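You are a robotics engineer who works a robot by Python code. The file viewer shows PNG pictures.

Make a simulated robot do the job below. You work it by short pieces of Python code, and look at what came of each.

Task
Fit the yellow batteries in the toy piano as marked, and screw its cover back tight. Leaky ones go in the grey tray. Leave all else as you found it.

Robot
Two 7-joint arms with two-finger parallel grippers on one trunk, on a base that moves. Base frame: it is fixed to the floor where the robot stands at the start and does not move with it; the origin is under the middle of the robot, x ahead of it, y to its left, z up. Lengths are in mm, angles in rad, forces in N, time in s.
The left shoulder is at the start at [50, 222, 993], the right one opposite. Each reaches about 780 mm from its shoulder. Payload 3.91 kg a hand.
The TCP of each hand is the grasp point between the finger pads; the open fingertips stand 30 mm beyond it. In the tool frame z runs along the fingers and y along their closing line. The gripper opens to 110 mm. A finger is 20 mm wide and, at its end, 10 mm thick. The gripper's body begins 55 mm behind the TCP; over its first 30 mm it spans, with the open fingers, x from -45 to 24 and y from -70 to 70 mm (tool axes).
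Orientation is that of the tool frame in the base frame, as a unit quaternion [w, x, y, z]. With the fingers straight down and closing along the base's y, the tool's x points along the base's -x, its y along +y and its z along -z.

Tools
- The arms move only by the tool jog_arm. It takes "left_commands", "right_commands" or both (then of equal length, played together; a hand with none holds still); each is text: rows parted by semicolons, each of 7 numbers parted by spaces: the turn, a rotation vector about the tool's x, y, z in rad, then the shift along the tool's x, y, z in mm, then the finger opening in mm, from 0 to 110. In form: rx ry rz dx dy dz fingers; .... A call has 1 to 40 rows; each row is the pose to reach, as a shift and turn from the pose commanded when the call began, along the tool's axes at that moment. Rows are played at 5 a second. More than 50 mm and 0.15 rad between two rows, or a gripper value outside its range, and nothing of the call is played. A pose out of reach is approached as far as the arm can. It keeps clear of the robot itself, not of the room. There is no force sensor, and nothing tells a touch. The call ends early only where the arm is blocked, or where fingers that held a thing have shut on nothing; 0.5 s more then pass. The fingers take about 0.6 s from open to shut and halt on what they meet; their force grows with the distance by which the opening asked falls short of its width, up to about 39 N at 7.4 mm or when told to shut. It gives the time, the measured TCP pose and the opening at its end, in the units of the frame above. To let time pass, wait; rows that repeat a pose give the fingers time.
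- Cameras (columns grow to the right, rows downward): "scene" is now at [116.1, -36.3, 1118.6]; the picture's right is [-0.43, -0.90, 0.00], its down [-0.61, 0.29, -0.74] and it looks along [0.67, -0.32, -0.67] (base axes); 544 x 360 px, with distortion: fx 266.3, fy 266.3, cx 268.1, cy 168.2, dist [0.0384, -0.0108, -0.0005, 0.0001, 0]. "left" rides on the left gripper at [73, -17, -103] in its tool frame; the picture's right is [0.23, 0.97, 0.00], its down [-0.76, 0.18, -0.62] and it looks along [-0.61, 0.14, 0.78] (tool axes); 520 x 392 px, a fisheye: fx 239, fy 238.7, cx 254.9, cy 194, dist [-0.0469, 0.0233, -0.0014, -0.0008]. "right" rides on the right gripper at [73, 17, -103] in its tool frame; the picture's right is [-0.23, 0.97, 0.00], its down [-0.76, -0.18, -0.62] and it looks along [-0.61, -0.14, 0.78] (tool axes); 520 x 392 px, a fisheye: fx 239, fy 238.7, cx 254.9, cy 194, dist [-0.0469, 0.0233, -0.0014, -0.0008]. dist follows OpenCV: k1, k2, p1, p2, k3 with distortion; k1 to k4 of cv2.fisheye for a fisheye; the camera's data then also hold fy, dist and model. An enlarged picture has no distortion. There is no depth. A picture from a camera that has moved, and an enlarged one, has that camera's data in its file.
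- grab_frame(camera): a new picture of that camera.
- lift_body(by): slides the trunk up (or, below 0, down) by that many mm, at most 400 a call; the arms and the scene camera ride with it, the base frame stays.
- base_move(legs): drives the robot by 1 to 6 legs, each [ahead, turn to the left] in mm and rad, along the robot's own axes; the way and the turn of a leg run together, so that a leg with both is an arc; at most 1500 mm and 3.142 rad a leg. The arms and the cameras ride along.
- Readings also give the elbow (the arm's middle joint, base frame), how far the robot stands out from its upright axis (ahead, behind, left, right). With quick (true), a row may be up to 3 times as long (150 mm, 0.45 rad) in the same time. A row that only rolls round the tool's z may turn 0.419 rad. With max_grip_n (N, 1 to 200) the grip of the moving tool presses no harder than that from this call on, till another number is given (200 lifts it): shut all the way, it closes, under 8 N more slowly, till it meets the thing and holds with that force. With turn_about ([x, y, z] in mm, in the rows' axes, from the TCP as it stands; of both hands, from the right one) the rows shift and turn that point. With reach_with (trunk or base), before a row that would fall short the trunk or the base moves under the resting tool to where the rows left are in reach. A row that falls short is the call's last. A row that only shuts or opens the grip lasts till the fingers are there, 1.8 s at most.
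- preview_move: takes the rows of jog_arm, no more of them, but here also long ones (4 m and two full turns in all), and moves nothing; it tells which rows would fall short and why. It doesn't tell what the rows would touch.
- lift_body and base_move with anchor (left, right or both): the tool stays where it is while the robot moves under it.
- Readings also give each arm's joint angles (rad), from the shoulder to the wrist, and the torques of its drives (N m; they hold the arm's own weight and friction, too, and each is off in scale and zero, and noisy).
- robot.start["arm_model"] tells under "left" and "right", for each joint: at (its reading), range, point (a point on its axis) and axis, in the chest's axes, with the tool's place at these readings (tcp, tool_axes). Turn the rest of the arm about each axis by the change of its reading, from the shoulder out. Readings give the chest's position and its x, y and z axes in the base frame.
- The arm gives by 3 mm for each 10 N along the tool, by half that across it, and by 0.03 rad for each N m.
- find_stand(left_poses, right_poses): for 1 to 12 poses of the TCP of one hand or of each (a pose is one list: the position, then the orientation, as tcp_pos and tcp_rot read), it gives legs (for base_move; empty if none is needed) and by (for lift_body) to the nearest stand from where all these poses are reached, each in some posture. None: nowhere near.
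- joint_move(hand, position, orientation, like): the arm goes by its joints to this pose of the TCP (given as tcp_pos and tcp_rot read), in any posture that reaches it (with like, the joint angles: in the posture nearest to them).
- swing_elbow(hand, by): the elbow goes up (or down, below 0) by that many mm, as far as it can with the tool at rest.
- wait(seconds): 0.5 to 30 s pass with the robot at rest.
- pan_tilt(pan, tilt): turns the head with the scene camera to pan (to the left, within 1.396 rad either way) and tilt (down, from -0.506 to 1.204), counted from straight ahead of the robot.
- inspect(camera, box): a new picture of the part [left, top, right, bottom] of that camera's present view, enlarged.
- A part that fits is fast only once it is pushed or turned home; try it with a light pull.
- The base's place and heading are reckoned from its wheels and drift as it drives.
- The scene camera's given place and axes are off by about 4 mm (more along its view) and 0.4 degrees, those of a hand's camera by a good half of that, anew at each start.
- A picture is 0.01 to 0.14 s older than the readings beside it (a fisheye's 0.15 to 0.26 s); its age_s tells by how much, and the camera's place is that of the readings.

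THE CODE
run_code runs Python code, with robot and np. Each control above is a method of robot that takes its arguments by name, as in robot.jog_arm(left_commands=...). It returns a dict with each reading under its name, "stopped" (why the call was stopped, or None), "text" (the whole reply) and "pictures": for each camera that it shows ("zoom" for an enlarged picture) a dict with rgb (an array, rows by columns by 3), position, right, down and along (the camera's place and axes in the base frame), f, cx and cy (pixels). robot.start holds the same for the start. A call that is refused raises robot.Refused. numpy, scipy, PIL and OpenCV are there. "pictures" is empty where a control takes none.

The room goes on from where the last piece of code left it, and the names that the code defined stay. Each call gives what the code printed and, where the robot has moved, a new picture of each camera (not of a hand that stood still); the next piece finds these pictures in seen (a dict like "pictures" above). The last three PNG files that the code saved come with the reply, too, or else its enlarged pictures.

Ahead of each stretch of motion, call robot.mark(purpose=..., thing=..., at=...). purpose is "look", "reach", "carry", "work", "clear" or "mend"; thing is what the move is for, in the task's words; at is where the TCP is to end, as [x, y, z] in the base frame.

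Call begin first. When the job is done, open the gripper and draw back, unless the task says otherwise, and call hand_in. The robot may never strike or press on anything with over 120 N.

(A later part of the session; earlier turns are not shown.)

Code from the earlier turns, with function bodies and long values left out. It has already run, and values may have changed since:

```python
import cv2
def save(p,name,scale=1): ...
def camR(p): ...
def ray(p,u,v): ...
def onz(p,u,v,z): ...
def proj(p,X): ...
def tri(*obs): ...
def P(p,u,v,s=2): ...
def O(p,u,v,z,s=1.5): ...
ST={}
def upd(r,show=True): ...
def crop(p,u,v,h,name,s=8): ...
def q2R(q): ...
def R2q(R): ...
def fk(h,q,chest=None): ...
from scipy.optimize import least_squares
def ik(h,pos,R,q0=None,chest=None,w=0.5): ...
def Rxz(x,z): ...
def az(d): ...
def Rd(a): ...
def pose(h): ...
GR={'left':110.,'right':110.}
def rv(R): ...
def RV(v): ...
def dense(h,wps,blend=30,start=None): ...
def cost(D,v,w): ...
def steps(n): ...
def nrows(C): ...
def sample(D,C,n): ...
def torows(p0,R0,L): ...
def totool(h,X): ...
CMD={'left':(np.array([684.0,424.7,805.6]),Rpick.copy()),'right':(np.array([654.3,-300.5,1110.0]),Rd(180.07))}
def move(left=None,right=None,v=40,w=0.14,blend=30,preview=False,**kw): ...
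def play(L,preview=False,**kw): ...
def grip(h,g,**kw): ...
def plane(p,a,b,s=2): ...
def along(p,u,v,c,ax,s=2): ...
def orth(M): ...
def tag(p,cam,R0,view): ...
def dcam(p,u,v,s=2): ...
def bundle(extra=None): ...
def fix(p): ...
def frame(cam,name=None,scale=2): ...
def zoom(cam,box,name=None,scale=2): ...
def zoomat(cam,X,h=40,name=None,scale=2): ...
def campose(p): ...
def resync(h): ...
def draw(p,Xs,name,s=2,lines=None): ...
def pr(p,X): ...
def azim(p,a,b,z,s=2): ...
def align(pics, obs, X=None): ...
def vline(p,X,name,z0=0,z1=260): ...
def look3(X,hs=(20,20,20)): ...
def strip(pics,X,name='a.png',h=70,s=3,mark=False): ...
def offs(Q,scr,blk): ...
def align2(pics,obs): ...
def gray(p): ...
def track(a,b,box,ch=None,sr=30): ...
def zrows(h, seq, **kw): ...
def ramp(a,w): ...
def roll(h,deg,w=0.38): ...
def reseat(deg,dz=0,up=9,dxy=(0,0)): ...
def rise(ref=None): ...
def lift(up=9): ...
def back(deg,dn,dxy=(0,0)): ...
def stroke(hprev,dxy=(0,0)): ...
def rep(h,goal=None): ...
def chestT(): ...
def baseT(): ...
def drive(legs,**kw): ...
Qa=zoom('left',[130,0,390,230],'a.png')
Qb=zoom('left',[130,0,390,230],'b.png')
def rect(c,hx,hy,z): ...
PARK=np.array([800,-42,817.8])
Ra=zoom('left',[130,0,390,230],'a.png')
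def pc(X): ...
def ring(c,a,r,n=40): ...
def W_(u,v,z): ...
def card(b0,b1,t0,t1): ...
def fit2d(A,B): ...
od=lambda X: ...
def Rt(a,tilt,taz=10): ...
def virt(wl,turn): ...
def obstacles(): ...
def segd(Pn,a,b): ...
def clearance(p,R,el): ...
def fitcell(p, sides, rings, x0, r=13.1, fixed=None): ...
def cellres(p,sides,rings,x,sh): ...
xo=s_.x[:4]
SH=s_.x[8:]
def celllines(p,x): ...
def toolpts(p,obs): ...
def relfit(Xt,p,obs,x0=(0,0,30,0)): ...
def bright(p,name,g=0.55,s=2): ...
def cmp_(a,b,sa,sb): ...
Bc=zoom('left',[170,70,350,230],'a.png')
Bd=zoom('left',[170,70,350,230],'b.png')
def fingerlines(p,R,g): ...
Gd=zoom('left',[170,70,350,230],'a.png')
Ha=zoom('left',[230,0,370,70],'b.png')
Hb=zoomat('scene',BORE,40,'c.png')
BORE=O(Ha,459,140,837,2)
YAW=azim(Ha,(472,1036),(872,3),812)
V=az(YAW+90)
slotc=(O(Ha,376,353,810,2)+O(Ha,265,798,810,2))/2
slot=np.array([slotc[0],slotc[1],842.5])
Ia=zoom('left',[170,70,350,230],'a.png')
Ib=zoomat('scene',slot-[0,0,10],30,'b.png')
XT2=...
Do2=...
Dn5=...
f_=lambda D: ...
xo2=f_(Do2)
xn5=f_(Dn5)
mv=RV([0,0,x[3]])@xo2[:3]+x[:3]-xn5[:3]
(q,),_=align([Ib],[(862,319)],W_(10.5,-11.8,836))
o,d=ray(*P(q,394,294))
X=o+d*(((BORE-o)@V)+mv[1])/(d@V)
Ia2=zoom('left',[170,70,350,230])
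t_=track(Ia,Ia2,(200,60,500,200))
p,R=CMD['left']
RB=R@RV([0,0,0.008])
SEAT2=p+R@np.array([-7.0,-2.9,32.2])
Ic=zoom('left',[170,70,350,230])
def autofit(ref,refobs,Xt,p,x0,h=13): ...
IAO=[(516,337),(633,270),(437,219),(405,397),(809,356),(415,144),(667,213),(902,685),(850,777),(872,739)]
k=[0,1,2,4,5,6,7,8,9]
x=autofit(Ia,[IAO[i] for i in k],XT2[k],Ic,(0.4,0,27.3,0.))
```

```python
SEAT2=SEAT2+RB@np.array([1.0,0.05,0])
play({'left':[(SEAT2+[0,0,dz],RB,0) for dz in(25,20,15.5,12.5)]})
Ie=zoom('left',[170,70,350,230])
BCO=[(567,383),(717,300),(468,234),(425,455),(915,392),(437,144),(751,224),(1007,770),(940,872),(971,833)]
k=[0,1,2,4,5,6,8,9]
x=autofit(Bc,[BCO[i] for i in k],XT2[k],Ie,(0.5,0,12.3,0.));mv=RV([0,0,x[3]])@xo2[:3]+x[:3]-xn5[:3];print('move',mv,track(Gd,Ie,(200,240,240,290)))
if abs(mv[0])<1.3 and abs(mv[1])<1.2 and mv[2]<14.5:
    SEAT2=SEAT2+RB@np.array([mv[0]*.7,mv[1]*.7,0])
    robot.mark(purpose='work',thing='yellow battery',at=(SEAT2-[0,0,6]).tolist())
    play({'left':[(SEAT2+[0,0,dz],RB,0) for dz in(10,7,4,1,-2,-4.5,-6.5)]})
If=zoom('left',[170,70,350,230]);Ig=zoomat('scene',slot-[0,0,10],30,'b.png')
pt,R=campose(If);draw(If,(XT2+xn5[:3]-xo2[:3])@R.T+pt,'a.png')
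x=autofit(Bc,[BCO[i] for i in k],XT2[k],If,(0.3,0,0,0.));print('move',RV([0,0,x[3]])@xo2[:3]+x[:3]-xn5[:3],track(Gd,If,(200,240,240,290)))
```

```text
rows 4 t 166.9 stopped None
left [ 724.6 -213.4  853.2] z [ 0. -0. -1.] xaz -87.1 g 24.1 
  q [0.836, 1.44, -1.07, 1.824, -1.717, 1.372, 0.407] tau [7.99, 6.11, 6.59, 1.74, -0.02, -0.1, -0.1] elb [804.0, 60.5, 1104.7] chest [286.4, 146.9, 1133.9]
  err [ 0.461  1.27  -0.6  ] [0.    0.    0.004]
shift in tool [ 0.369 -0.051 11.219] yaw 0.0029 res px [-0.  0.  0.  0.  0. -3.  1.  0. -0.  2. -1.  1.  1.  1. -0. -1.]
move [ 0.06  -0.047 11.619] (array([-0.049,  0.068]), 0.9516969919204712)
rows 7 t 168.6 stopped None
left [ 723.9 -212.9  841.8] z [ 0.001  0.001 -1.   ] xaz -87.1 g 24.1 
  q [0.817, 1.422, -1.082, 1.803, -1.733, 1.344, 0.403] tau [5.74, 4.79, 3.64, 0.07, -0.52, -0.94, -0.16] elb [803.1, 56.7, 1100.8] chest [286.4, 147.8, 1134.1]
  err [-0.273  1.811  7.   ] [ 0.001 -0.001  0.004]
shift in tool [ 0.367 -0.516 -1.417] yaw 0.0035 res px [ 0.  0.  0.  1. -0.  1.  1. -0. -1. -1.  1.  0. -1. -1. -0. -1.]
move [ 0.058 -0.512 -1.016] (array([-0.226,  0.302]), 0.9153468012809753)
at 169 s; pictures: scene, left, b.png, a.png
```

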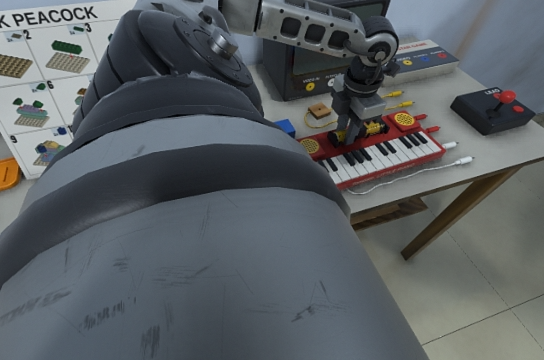

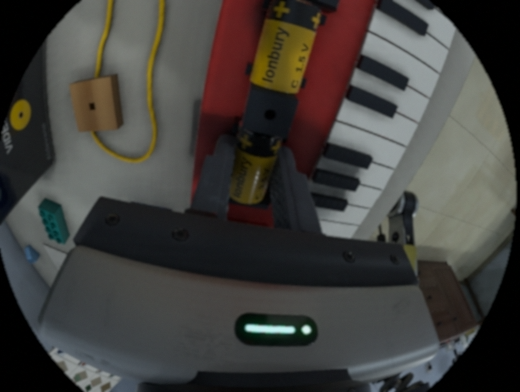

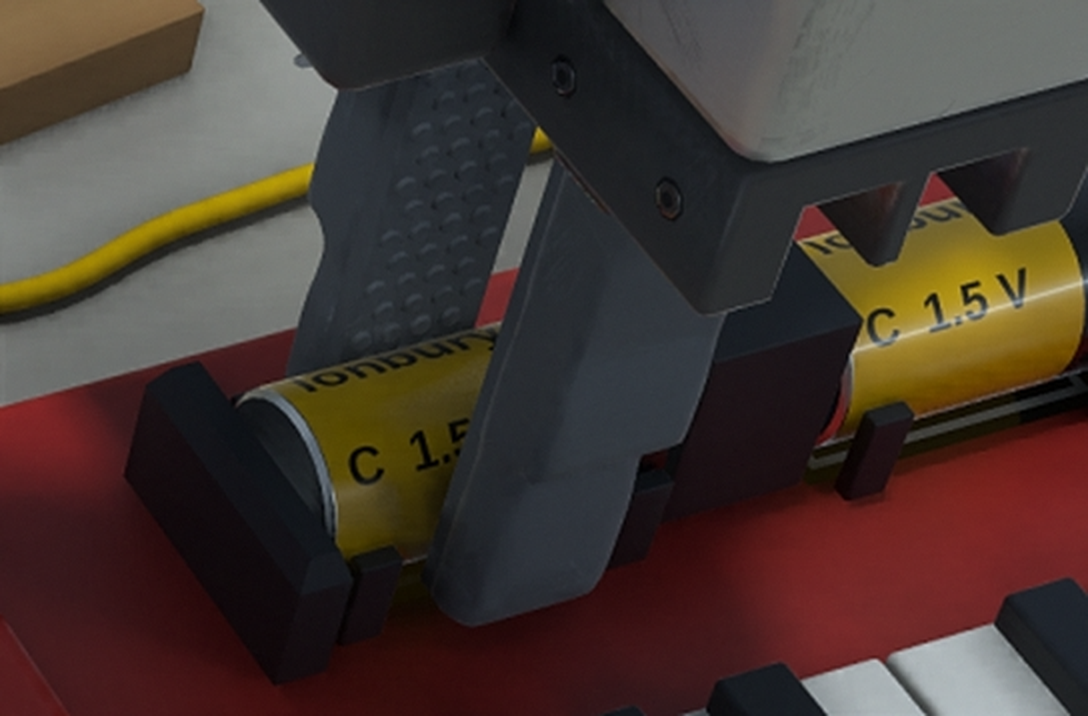

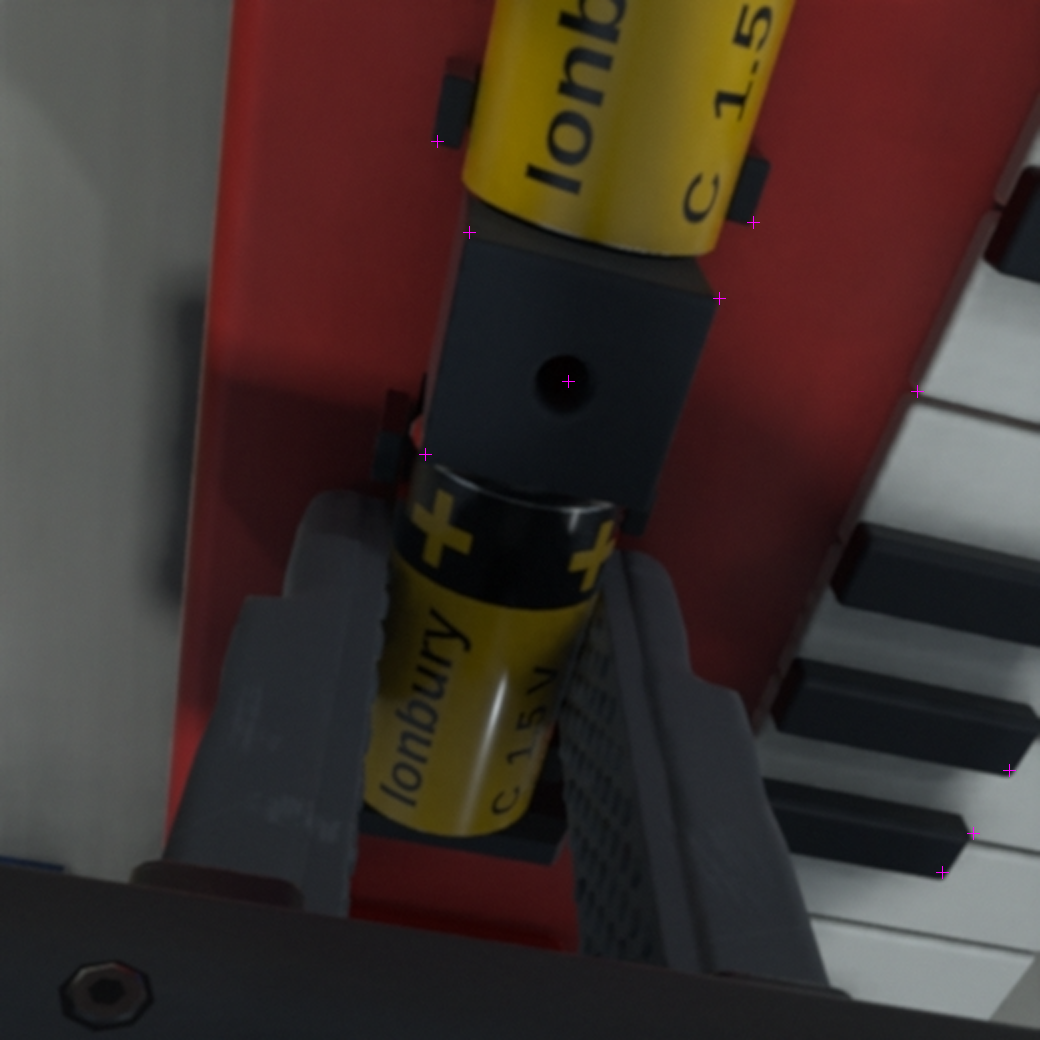

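```python
import inspect as _i
print(ST.keys())
print(CMD['left'], pose('left'), GR)
print(SEAT2, RB)
```

```text
dict_keys(['stopped', 'time_s', 'left_tcp_pos', 'left_tcp_rot', 'left_grip_width', 'left_joint angles', 'left_joint torques', 'left_elbow', 'right_tcp_pos', 'right_tcp_rot', 'right_grip_width', 'right_joint angles', 'right_joint torques', 'right_elbow', 'trunk travel left (down, up)', 'robot x, y, heading', 'stands out', 'chest position', 'chest axes', 'head pan, tilt', "left joints allow a turn about the tool's z of", "right joints allow a turn about the tool's z of", 'stopped in row 18 (left hand)'])
(array([ 724.173, -214.711,  834.8  ]), array([[ 0.046, -0.999,  0.   ],
       [-0.999, -0.046,  0.   ],
       [ 0.   ,  0.   , -1.   ]])) (array([ 723.9, -212.9,  841.8]), array([[ 0.051, -0.999,  0.001],
       [-0.999, -0.051,  0.001],
       [-0.001, -0.001, -1.   ]])) {'left': 0, 'right': 0.0}
[ 724.173 -214.711  841.3  ] [[ 0.046 -0.999  0.   ]
 [-0.999 -0.046  0.   ]
 [ 0.     0.    -1.   ]]
at 169 s; pictures: none, as the robot has not moved
```

```python
robot.mark(purpose="work",thing="second yellow battery (light pull check)",at=list(SEAT2+[0,0,1.8]))
Ja=zoom('left',[130,0,390,230])
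play({'left':[(SEAT2+[0,0,dz],RB,0) for dz in(-2.5,1.8)]})
Jb=zoom('left',[130,0,390,230],'b.png')
save(Ja,'a.png',2)
print(pose('left'),ST['left_grip_width'])
```

```text
rows 2 t 169.2 stopped None
left [ 723.9 -212.8  841.9] z [ 0. -0. -1.] xaz -87.1 g 24.1 
  q [0.817, 1.428, -1.08, 1.812, -1.731, 1.346, 0.408] tau [9.54, 7.33, 7.6, 1.75, 0.26, 0.14, -0.08] elb [801.4, 56.4, 1099.2] chest [287.0, 146.8, 1133.4]
  err [-0.273  1.911 -1.2  ] [0.    0.    0.004]
(array([ 723.9, -212.8,  841.9]), array([[ 0.051, -0.999,  0.   ],
       [-0.999, -0.051, -0.   ],
       [ 0.   ,  0.   , -1.   ]])) 24.1
at 169 s; pictures: scene, b.png, a.png
```

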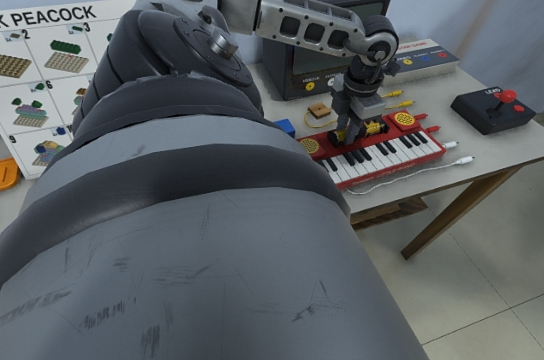

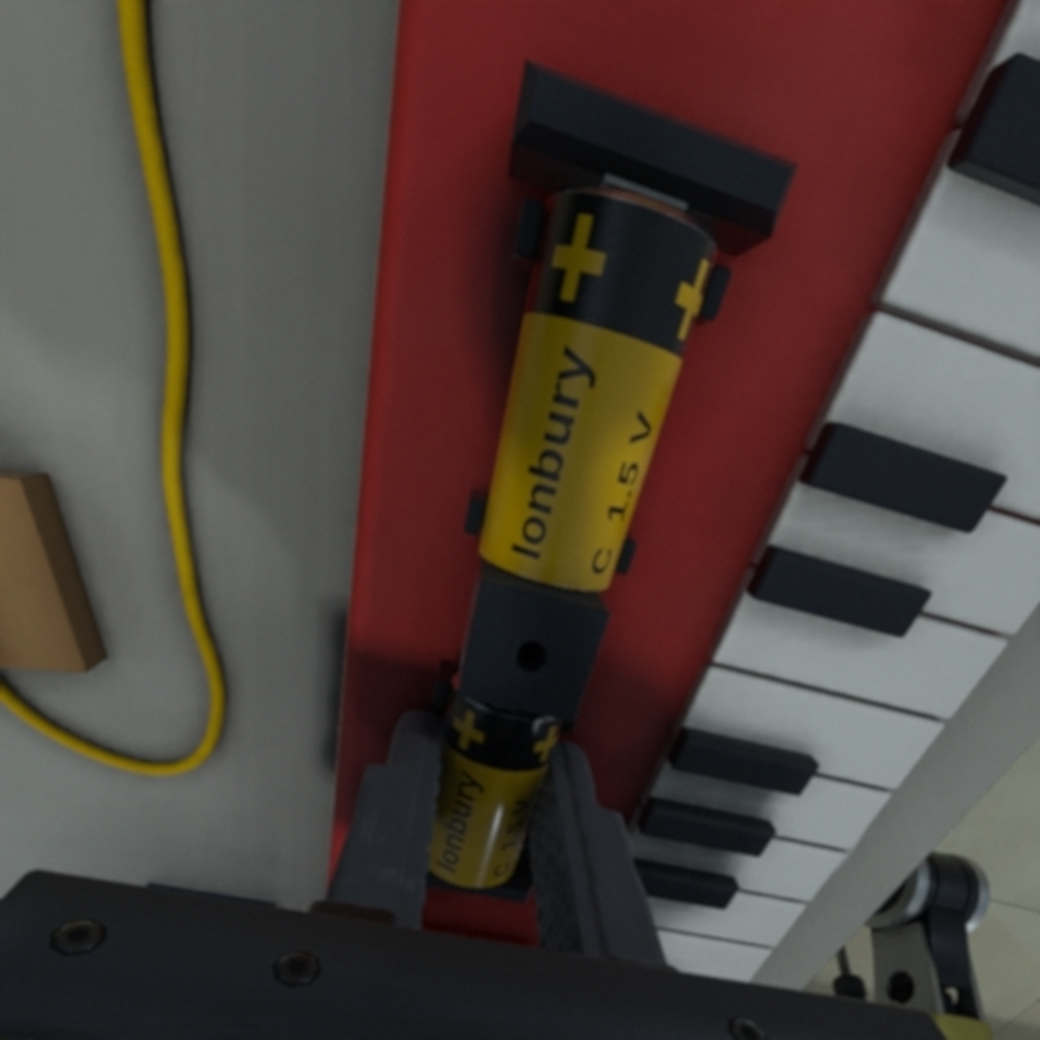

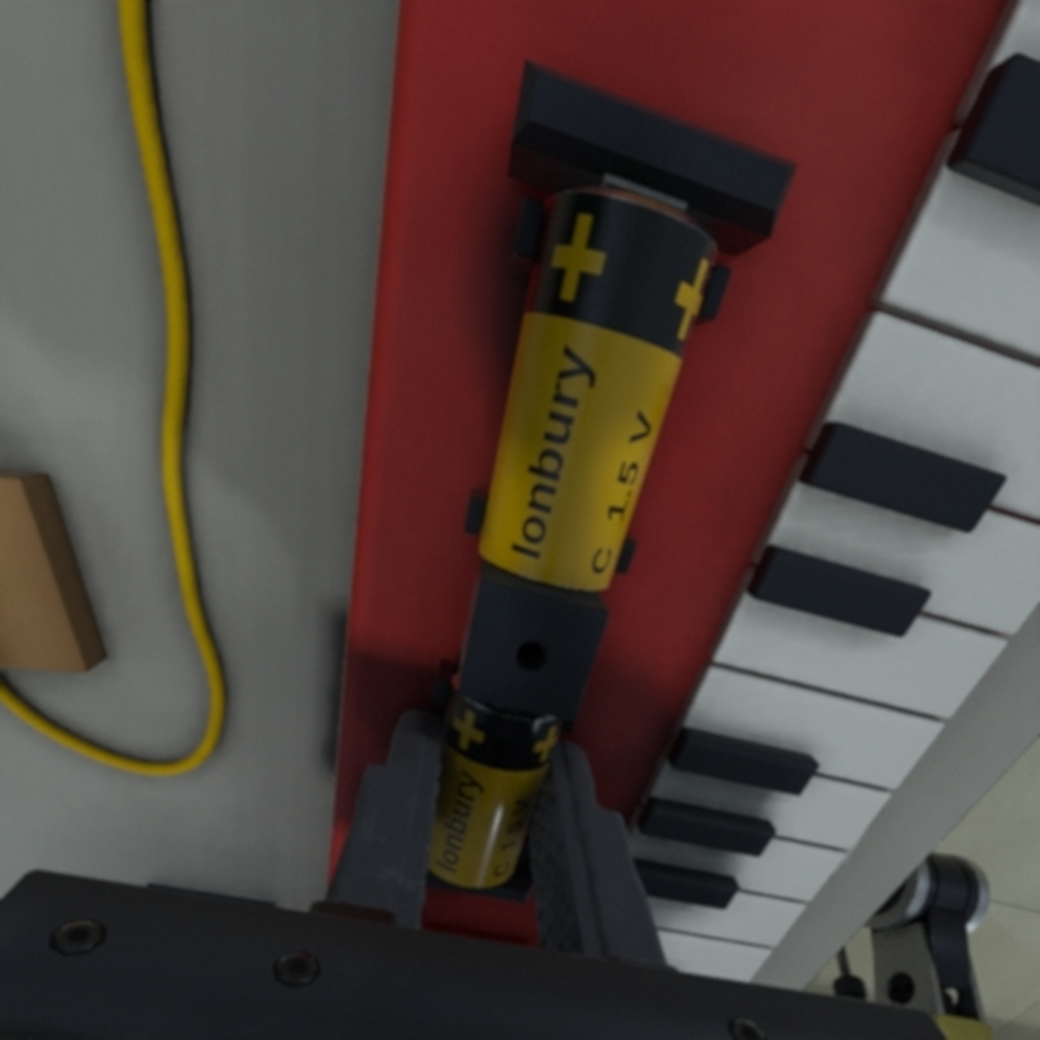

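```python
print('bore',O(Jb,531.5,655,836,2),toolpts(Jb,[(531.5,655,836)]),campose(Jb)[0])
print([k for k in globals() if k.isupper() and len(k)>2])
robot.mark(purpose="clear",thing="second yellow battery",at=list(SEAT2+[0,0,58]))
play({'left':[(SEAT2+[0,0,0.8],RB,43),(SEAT2+[0,0,1.5],RB,43),(SEAT2+[0,0,12],RB,43),(SEAT2+[0,0,35],RB,50),(SEAT2+[0,0,58],RB,60)]})
Jc=zoom('left',[130,0,390,230],'b.png')
frame('left','a.png')
```

```text
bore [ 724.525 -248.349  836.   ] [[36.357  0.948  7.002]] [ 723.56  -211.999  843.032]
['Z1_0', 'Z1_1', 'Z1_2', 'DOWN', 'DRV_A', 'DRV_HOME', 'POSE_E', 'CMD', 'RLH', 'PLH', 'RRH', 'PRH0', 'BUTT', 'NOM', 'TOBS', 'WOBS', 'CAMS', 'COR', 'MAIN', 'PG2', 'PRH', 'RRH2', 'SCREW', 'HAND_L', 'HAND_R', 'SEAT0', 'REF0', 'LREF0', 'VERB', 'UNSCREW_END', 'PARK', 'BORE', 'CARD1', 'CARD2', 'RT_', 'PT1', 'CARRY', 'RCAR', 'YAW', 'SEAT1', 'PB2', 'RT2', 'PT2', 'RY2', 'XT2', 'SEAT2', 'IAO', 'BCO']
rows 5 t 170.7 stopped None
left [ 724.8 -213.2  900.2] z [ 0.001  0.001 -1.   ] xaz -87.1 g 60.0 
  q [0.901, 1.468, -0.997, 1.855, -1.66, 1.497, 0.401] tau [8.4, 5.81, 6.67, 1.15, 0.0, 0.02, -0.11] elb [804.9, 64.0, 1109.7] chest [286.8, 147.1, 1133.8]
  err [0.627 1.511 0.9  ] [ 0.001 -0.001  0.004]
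at 171 s; pictures: scene, left, b.png, a.png
```

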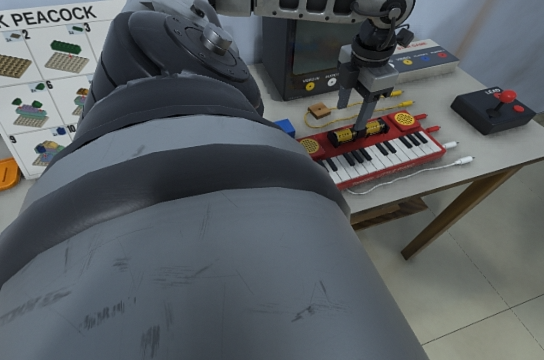

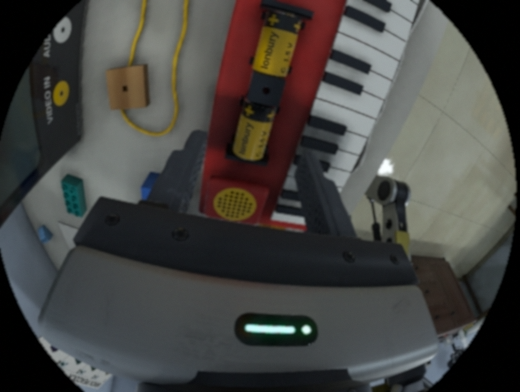

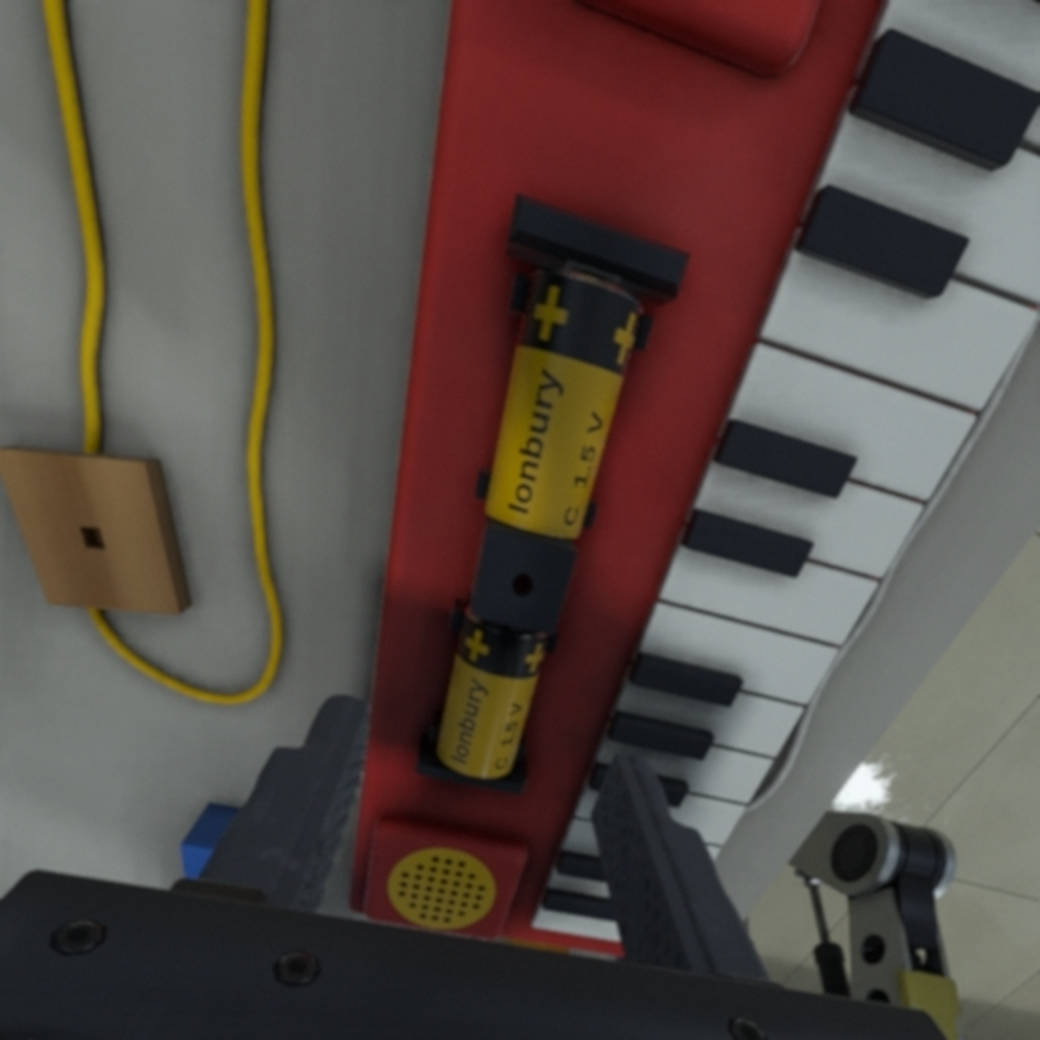

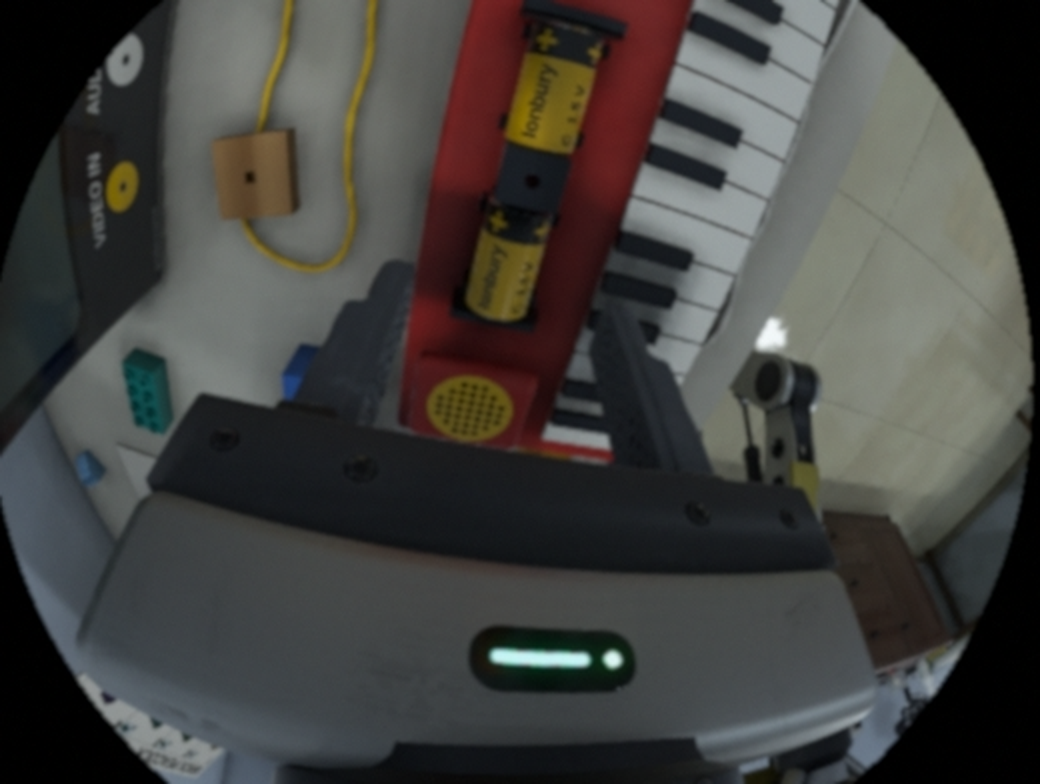

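```python
print('bore',O(Jc,522.5,584,836,2),toolpts(Jc,[(522.5,584,836)]),campose(Jc)[0], CMD['left'][0]+CMD['left'][1]@toolpts(Jc,[(522.5,584,836)])[0])
print(PARK)
z=zoomat('scene',[724.5,-249,825],42,'a.png')
save(Qa,'b.png',2);save(Ra,'c.png',2)
```

```text
bore [ 725.025 -248.393  836.   ] [[35.202  2.305 64.758]] [ 725.448 -213.096  900.746] [ 723.506 -249.981  834.542]
[800.  -42.  817.8]
at 171 s; pictures: a.png, b.png, c.png
```

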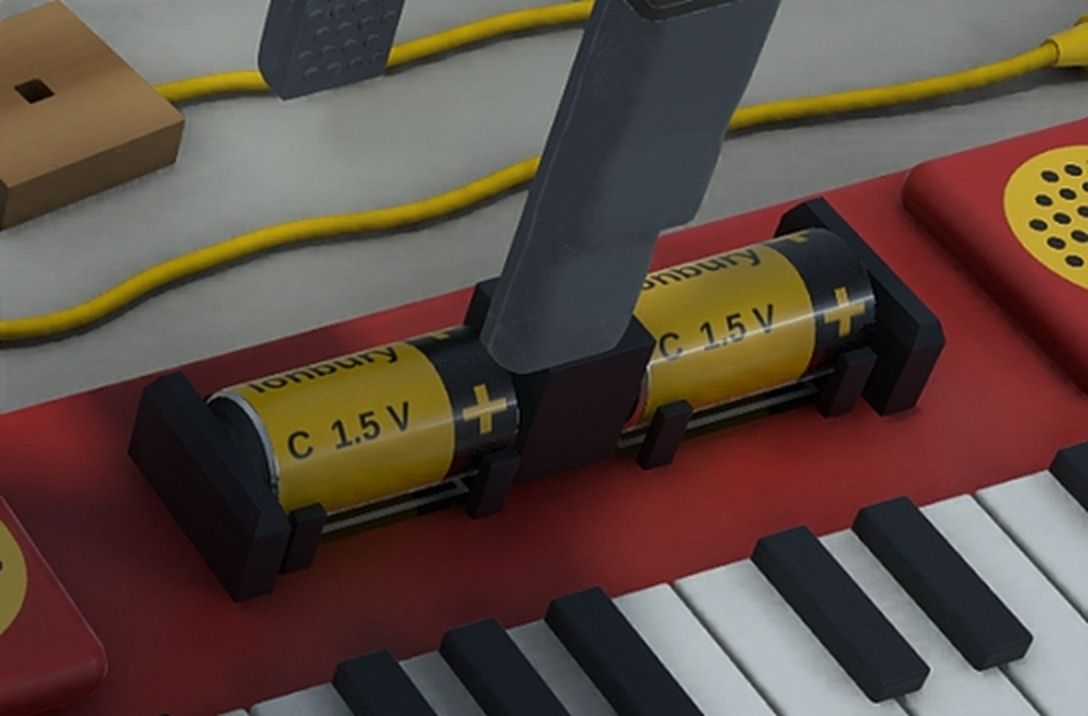

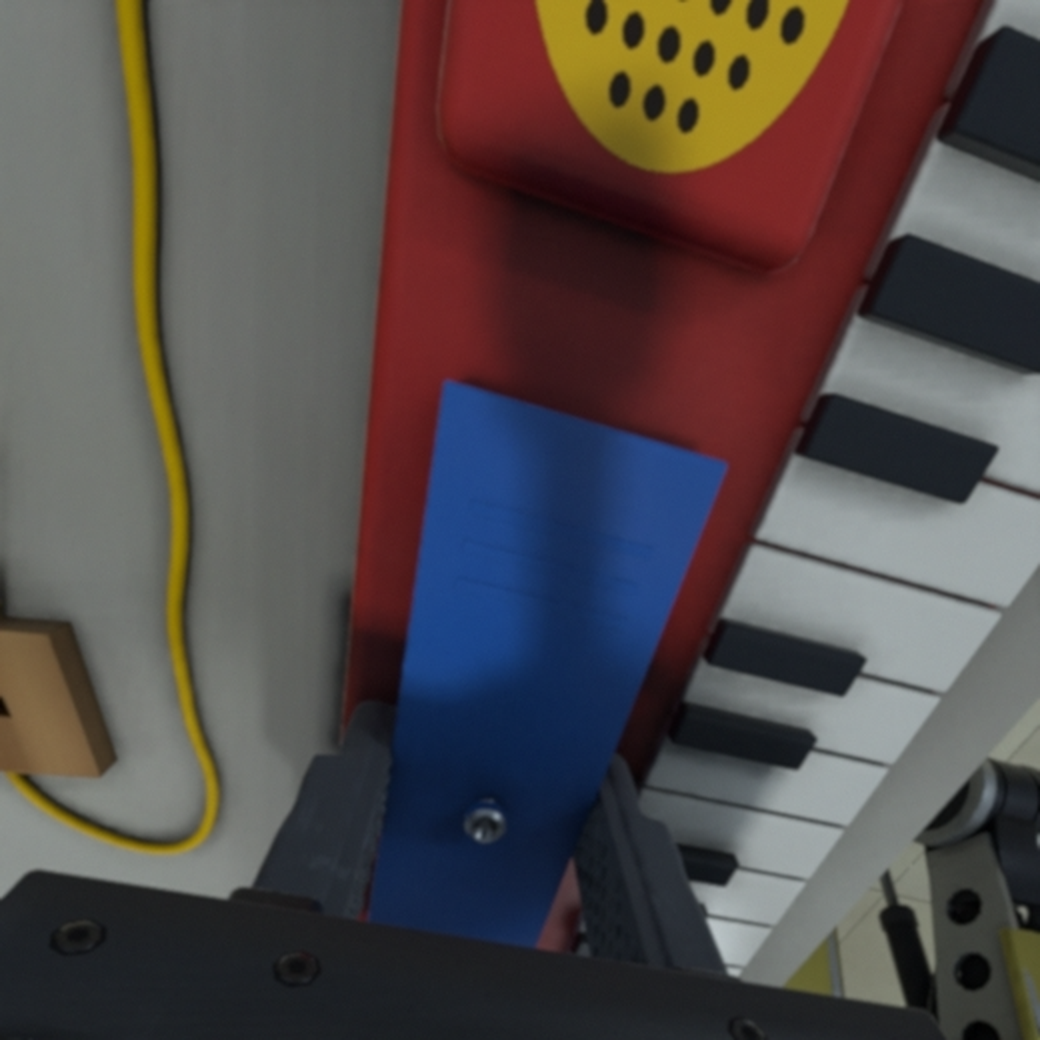

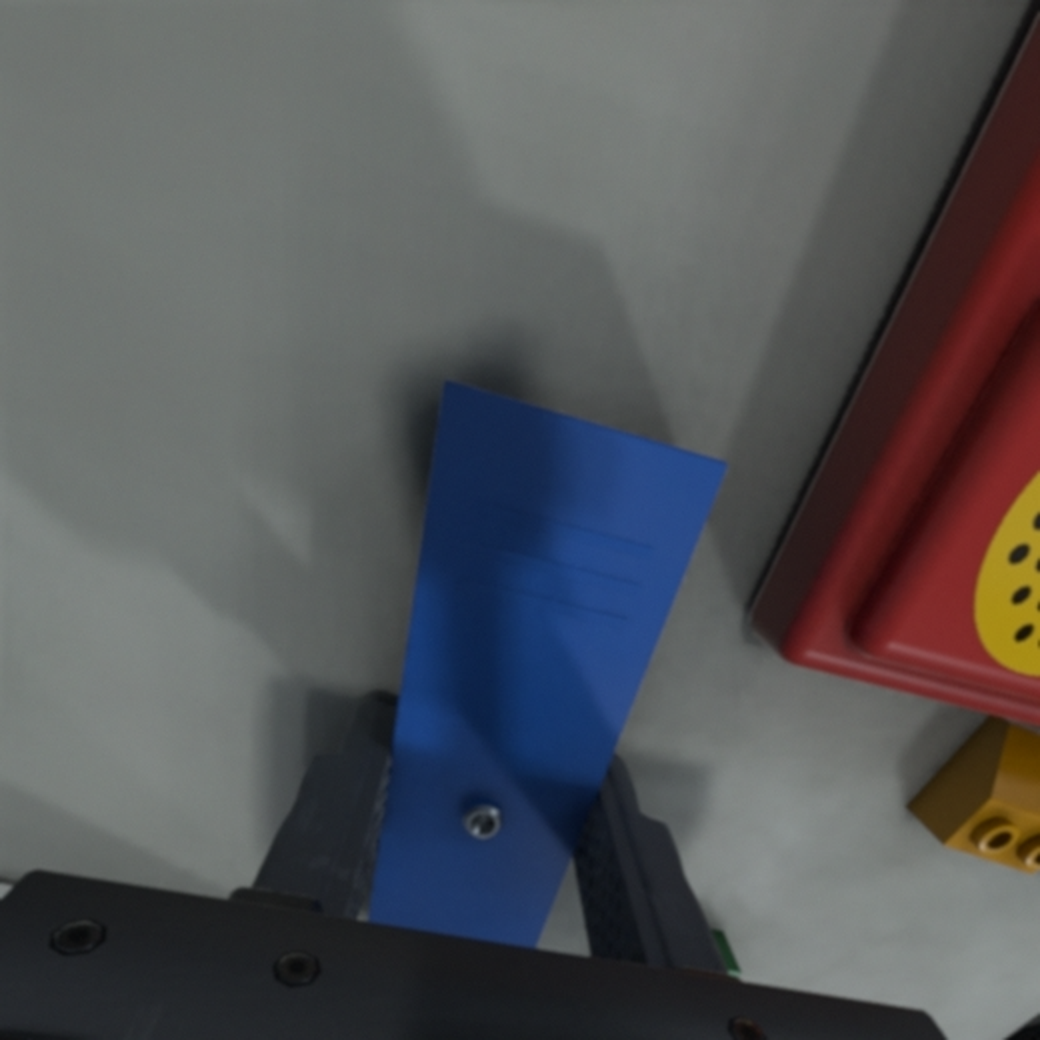

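```python
RC=Rd(-86.8)
robot.mark(purpose="reach",thing="battery cover",at=list(PARK))
move(left=[([790,-65,897],RC,62),(PARK+[0,0,42],RC,62)],v=36,blend=35)
Ka=zoom('left',[130,0,390,230],'a.png')
XC=toolpts(Ra,[(446,380,810),(727,463,810),(482,821,813.3)]);print(XC,campose(Ra)[0])
```

```text
rows 8 t 172.6 stopped None
left [801.4 -38.6 861.4] z [ 0.002 -0.004 -1.   ] xaz -86.7 g 60.0 
  q [0.817, 2.063, -1.436, 2.07, -1.515, 0.934, 0.052] tau [1.66, 7.03, 4.72, 0.02, 0.01, -0.11, -0.12] elb [779.9, 191.6, 1220.3] chest [286.7, 147.0, 1133.8]
  err [1.4 3.4 1.6] [-0.004 -0.002  0.002]
[[ 72.126 -22.083  10.809]
 [ 72.176  23.988  10.708]
 [ -2.688   0.118   7.241]] [800.44  -41.382 820.549]
at 173 s; pictures: scene, left, a.png
```

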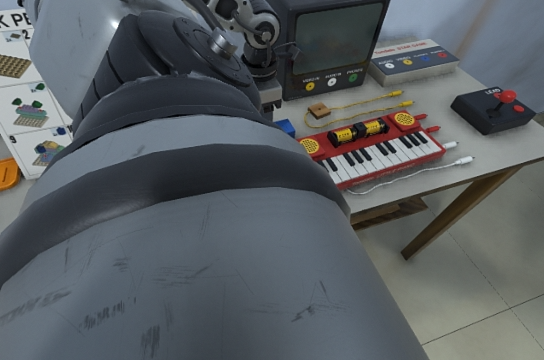

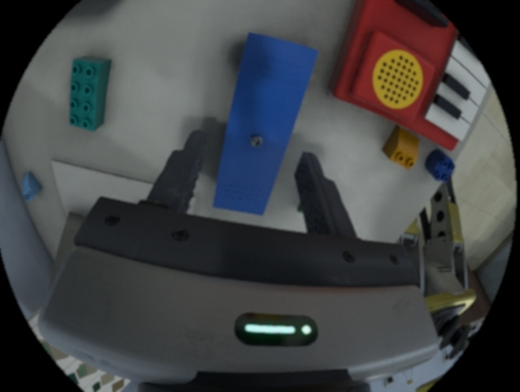

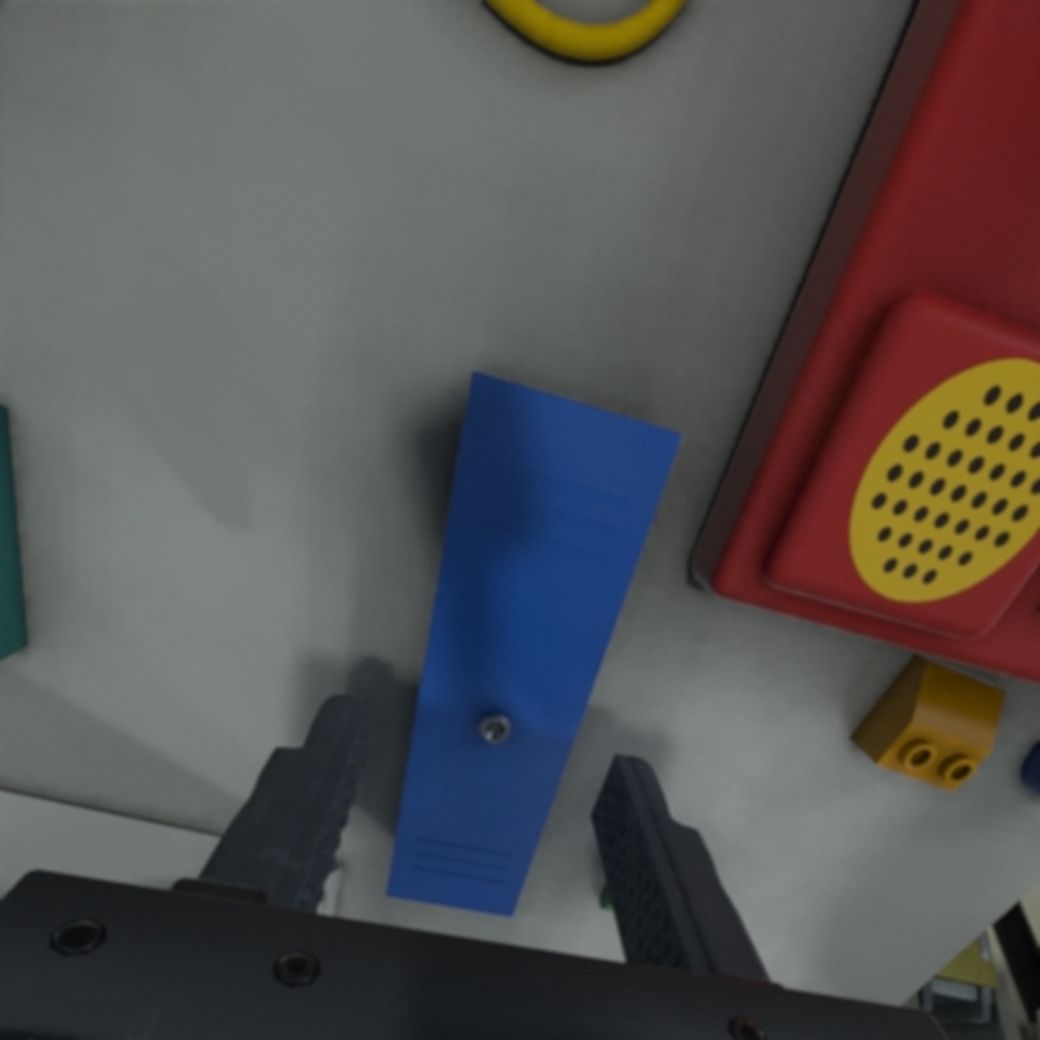

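```python
obs=[(473,372.5),(681,434.5),(513,916),(387,893.5)]
print(toolpts(Ka,[(u,v,810) for u,v in obs]+[(494.5,729,813.3)]))
print([O(Ka,u,v,810,2) for u,v in obs],campose(Ka)[0])
XCV=np.array([[71.5,-22.75,0],[71.5,22.75,0],[-71.5,22.75,0],[-71.5,-22.75,0]])
x=relfit(XCV,Ka,obs,(0,0,52,0))
x=relfit(np.vstack([XCV,[0,0,-3.3]]),Ka,obs+[(494.5,729)],(0,0,52,0))
x=relfit(np.vstack([XCV[:2],[0,0,-3.3]]),Ra,[(446,380),(727,463),(482,821)],(0,0,10,0))
x=relfit(np.vstack([XCV[:2],[0,0,-5.3]]),Ra,[(446,380),(727,463),(482,821)],(0,0,10,0))
x=relfit(XC,Ka,obs[:2]+[(494.5,729)],(0,0,42,0))
```

```text
[[ 74.374 -19.175  51.703]
 [ 74.462  26.243  51.769]
 [-70.439  26.348  51.262]
 [-69.62  -19.23   51.199]
 [  0.766   2.643  48.177]]
[array([ 824.159, -111.698,  810.   ]), array([ 778.824, -114.445,  810.   ]), array([770.237,  30.202, 810.   ]), array([815.785,  32.053, 810.   ])] [800.727 -38.389 861.47 ]
shift in tool [ 2.854  3.355 50.043] yaw -0.0001 res px [-1. -0.  1.  1.  1. -1. -1.  0.]
shift in tool [ 2.748  3.113 49.507] yaw 0.0008 res px [-2. -0.  1.  2. -0. -0. -2.  1.  3. -3.]
shift in tool [ 0.527 -0.068  6.956] yaw 0.0065 res px [-3. -1.  2.  3.  2. -3.]
shift in tool [ 0.587 -0.067  8.196] yaw 0.0084 res px [-2. -2.  0.  2.  2. -1.]
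shift in tool [ 2.309  2.851 43.371] yaw 0.0000 res px [ 0. -0. -0.  0.  0.  0.]
at 173 s; pictures: none, as the robot has not moved
```

```python
p0=CMD['left'][0].copy();PGC=p0+RC@[2.3,2.85,42.5]
robot.mark(purpose="reach",thing="battery cover",at=list(PGC))
play({'left':[(PGC+[0,0,30],RC,60),(PGC+[0,0,11],RC,60),(PGC,RC,60),(PGC,RC,0)]})
Kb=zoom('left',[130,0,390,230],'a.png')
```

```text
rows 4 t 174.7 stopped None
left [798.9 -43.  816.9] z [-0.001 -0.001 -1.   ] xaz -86.6 g 45.6 
  q [0.77, 1.957, -1.508, 2.019, -1.607, 0.826, 0.126] tau [2.93, 7.92, 4.87, 0.75, 0.07, -0.07, -0.17] elb [790.8, 168.6, 1204.9] chest [286.8, 147.1, 1133.8]
  err [ 1.617  1.456 -0.4  ] [-0.001  0.001  0.004]
at 175 s; pictures: scene, left, a.png
```

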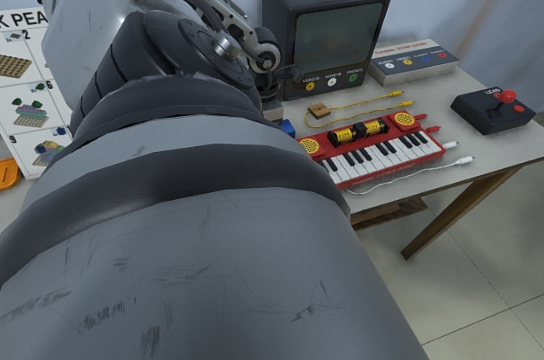

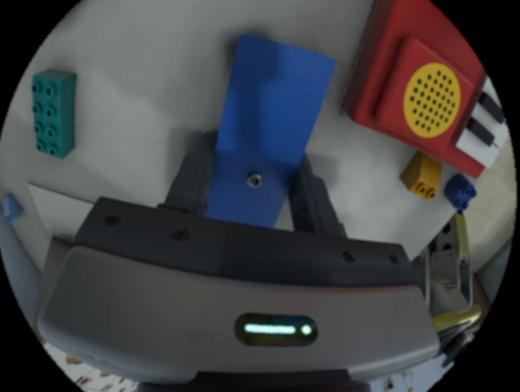

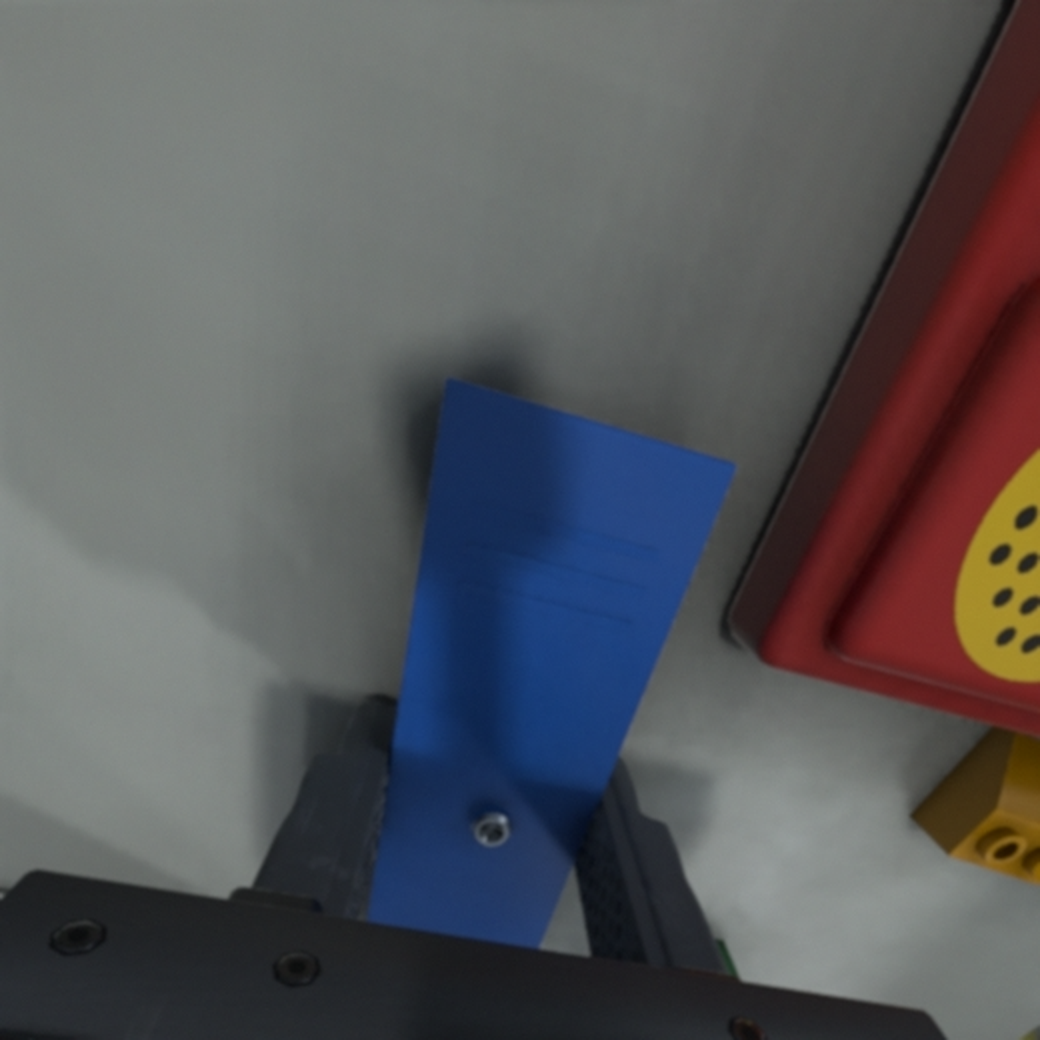

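```python
Kc=zoom('left',[234,160,274,200],'a.png')
x=relfit(XC,Kb,[(448,379),(735,464),(491,829)],(0,0,0,0))
print(toolpts(Kb,[(448,379,810),(735,464,810),(491,829,813.3)]),campose(Kb)[0])
def tp(p,u,v,zt,s=2):
    pt,R=campose(p);a=R.T@(O(p,u,v,700,s)-pt);b=R.T@(O(p,u,v,800,s)-pt);return a+(b-a)*(zt-a[2])/(b[2]-a[2])
for p,c,s in((Qa,[(446,379),(727,463)],(485,826)),(Qb,[(446,379),(727,463)],(482,820)),(Ra,[(446,380),(727,463)],(482,821)),(Kb,[(448,379),(735,464)],(491,829))):
    for zt in(6,8,10):
        a,b=[tp(p,*q,zt) for q in c];print(zt,a,b,np.linalg.norm(a-b).round(2),tp(p,*s,zt-4),tp(p,*s,zt-6))
```

```text
shift in tool [ 0.204  1.37  -2.689] yaw -0.0122 res px [ 0.  2.  2. -2. -3. -1.]
[[ 72.315 -21.682   8.197]
 [ 72.352  24.422   8.212]
 [ -2.693   2.2     4.743]] [798.304 -42.454 818.048]
6 [ 72.258 -21.849   6.   ] [72.195 22.356  6.   ] 44.2 [-0.303  0.288  2.   ] [ 1.067 -0.016  0.   ]
8 [ 72.252 -21.957   8.   ] [72.188 23.049  8.   ] 45.01 [-1.673  0.592  4.   ] [-0.303  0.288  2.   ]
10 [ 72.247 -22.065  10.   ] [72.182 23.742 10.   ] 45.81 [-3.043  0.896  6.   ] [-1.673  0.592  4.   ]
6 [ 72.256 -21.846   6.   ] [72.192 22.357  6.   ] 44.2 [ 1.092 -0.69   2.   ] [ 2.436 -0.975  0.   ]
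8 [ 72.251 -21.954   8.   ] [72.185 23.05   8.   ] 45.0 [-0.252 -0.404  4.   ] [ 1.092 -0.69   2.   ]
10 [ 72.245 -22.062  10.   ] [72.179 23.743 10.   ] 45.81 [-1.595 -0.118  6.   ] [-0.252 -0.404  4.   ]
6 [ 72.144 -21.824   6.   ] [72.191 22.357  6.   ] 44.18 [ 0.844 -0.633  2.   ] [ 2.193 -0.92   0.   ]
8 [ 72.137 -21.931   8.   ] [72.185 23.05   8.   ] 44.98 [-0.504 -0.347  4.   ] [ 0.844 -0.633  2.   ]
10 [ 72.129 -22.039  10.   ] [72.178 23.743 10.   ] 45.78 [-1.852 -0.06   6.   ] [-0.504 -0.347  4.   ]
6 [ 72.32  -21.568   6.   ] [72.356 23.63   6.   ] 45.2 [-0.801  1.745  2.   ] [0.578 1.414 0.   ]
8 [ 72.315 -21.672   8.   ] [72.352 24.346  8.   ] 46.02 [-2.18   2.076  4.   ] [-0.801  1.745  2.   ]
10 [ 72.311 -21.775  10.   ] [72.348 25.062 10.   ] 46.84 [-3.559  2.408  6.   ] [-2.18   2.076  4.   ]
at 175 s; pictures: a.png
```

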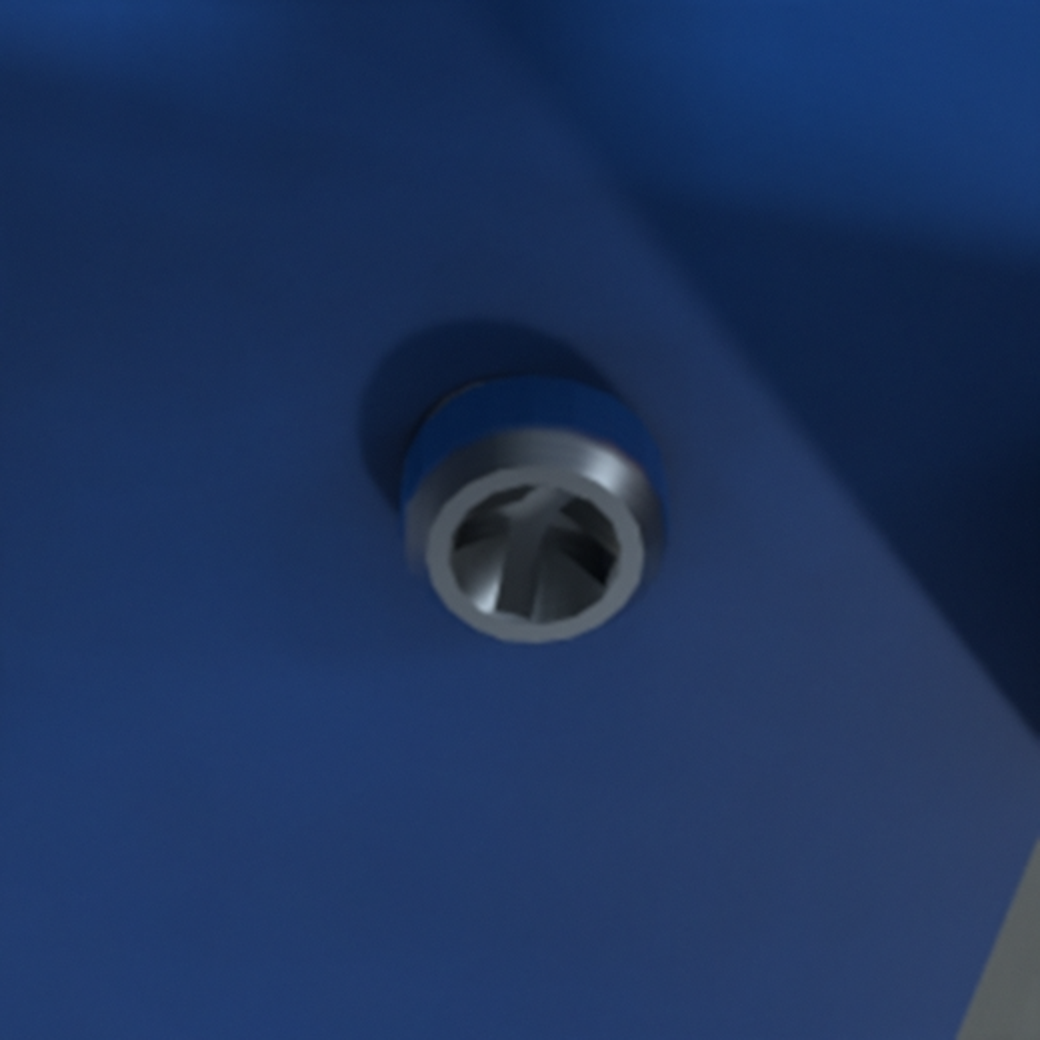

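```python
RC2=Rd(-87.3)
SEATC=np.array([724.2,-250.3,PGC[2]+29.6])-RC2@[0.6,0.6,0]
robot.mark(purpose="carry",thing="battery cover",at=list(SEATC))
move(left=[(PGC+[0,0,80],RC,0),(SEATC+[0,12,54],RC2,0),(SEATC+[0,0,33],RC2,0)],v=24,blend=35)
Kd=zoom('left',[130,0,390,230],'a.png')
Ke=zoom('left',[234,160,274,200],'b.png')
z=zoomat('scene',[724.5,-249,835],42,'c.png')
```

```text
rows 14 t 178.0 stopped None
left [ 724.4 -247.3  880.3] z [ 0.001 -0.001 -1.   ] xaz -87.2 g 45.6 
  q [0.881, 1.326, -0.965, 1.71, -1.735, 1.525, 0.37] tau [8.74, 6.58, 6.77, 1.75, 0.1, -0.06, -0.13] elb [797.4, 31.7, 1086.2] chest [286.8, 147.1, 1133.6]
  err [-0.371  2.372  0.4  ] [-0.001 -0.001  0.001]
at 178 s; pictures: scene, left, a.png, b.png, c.png
```

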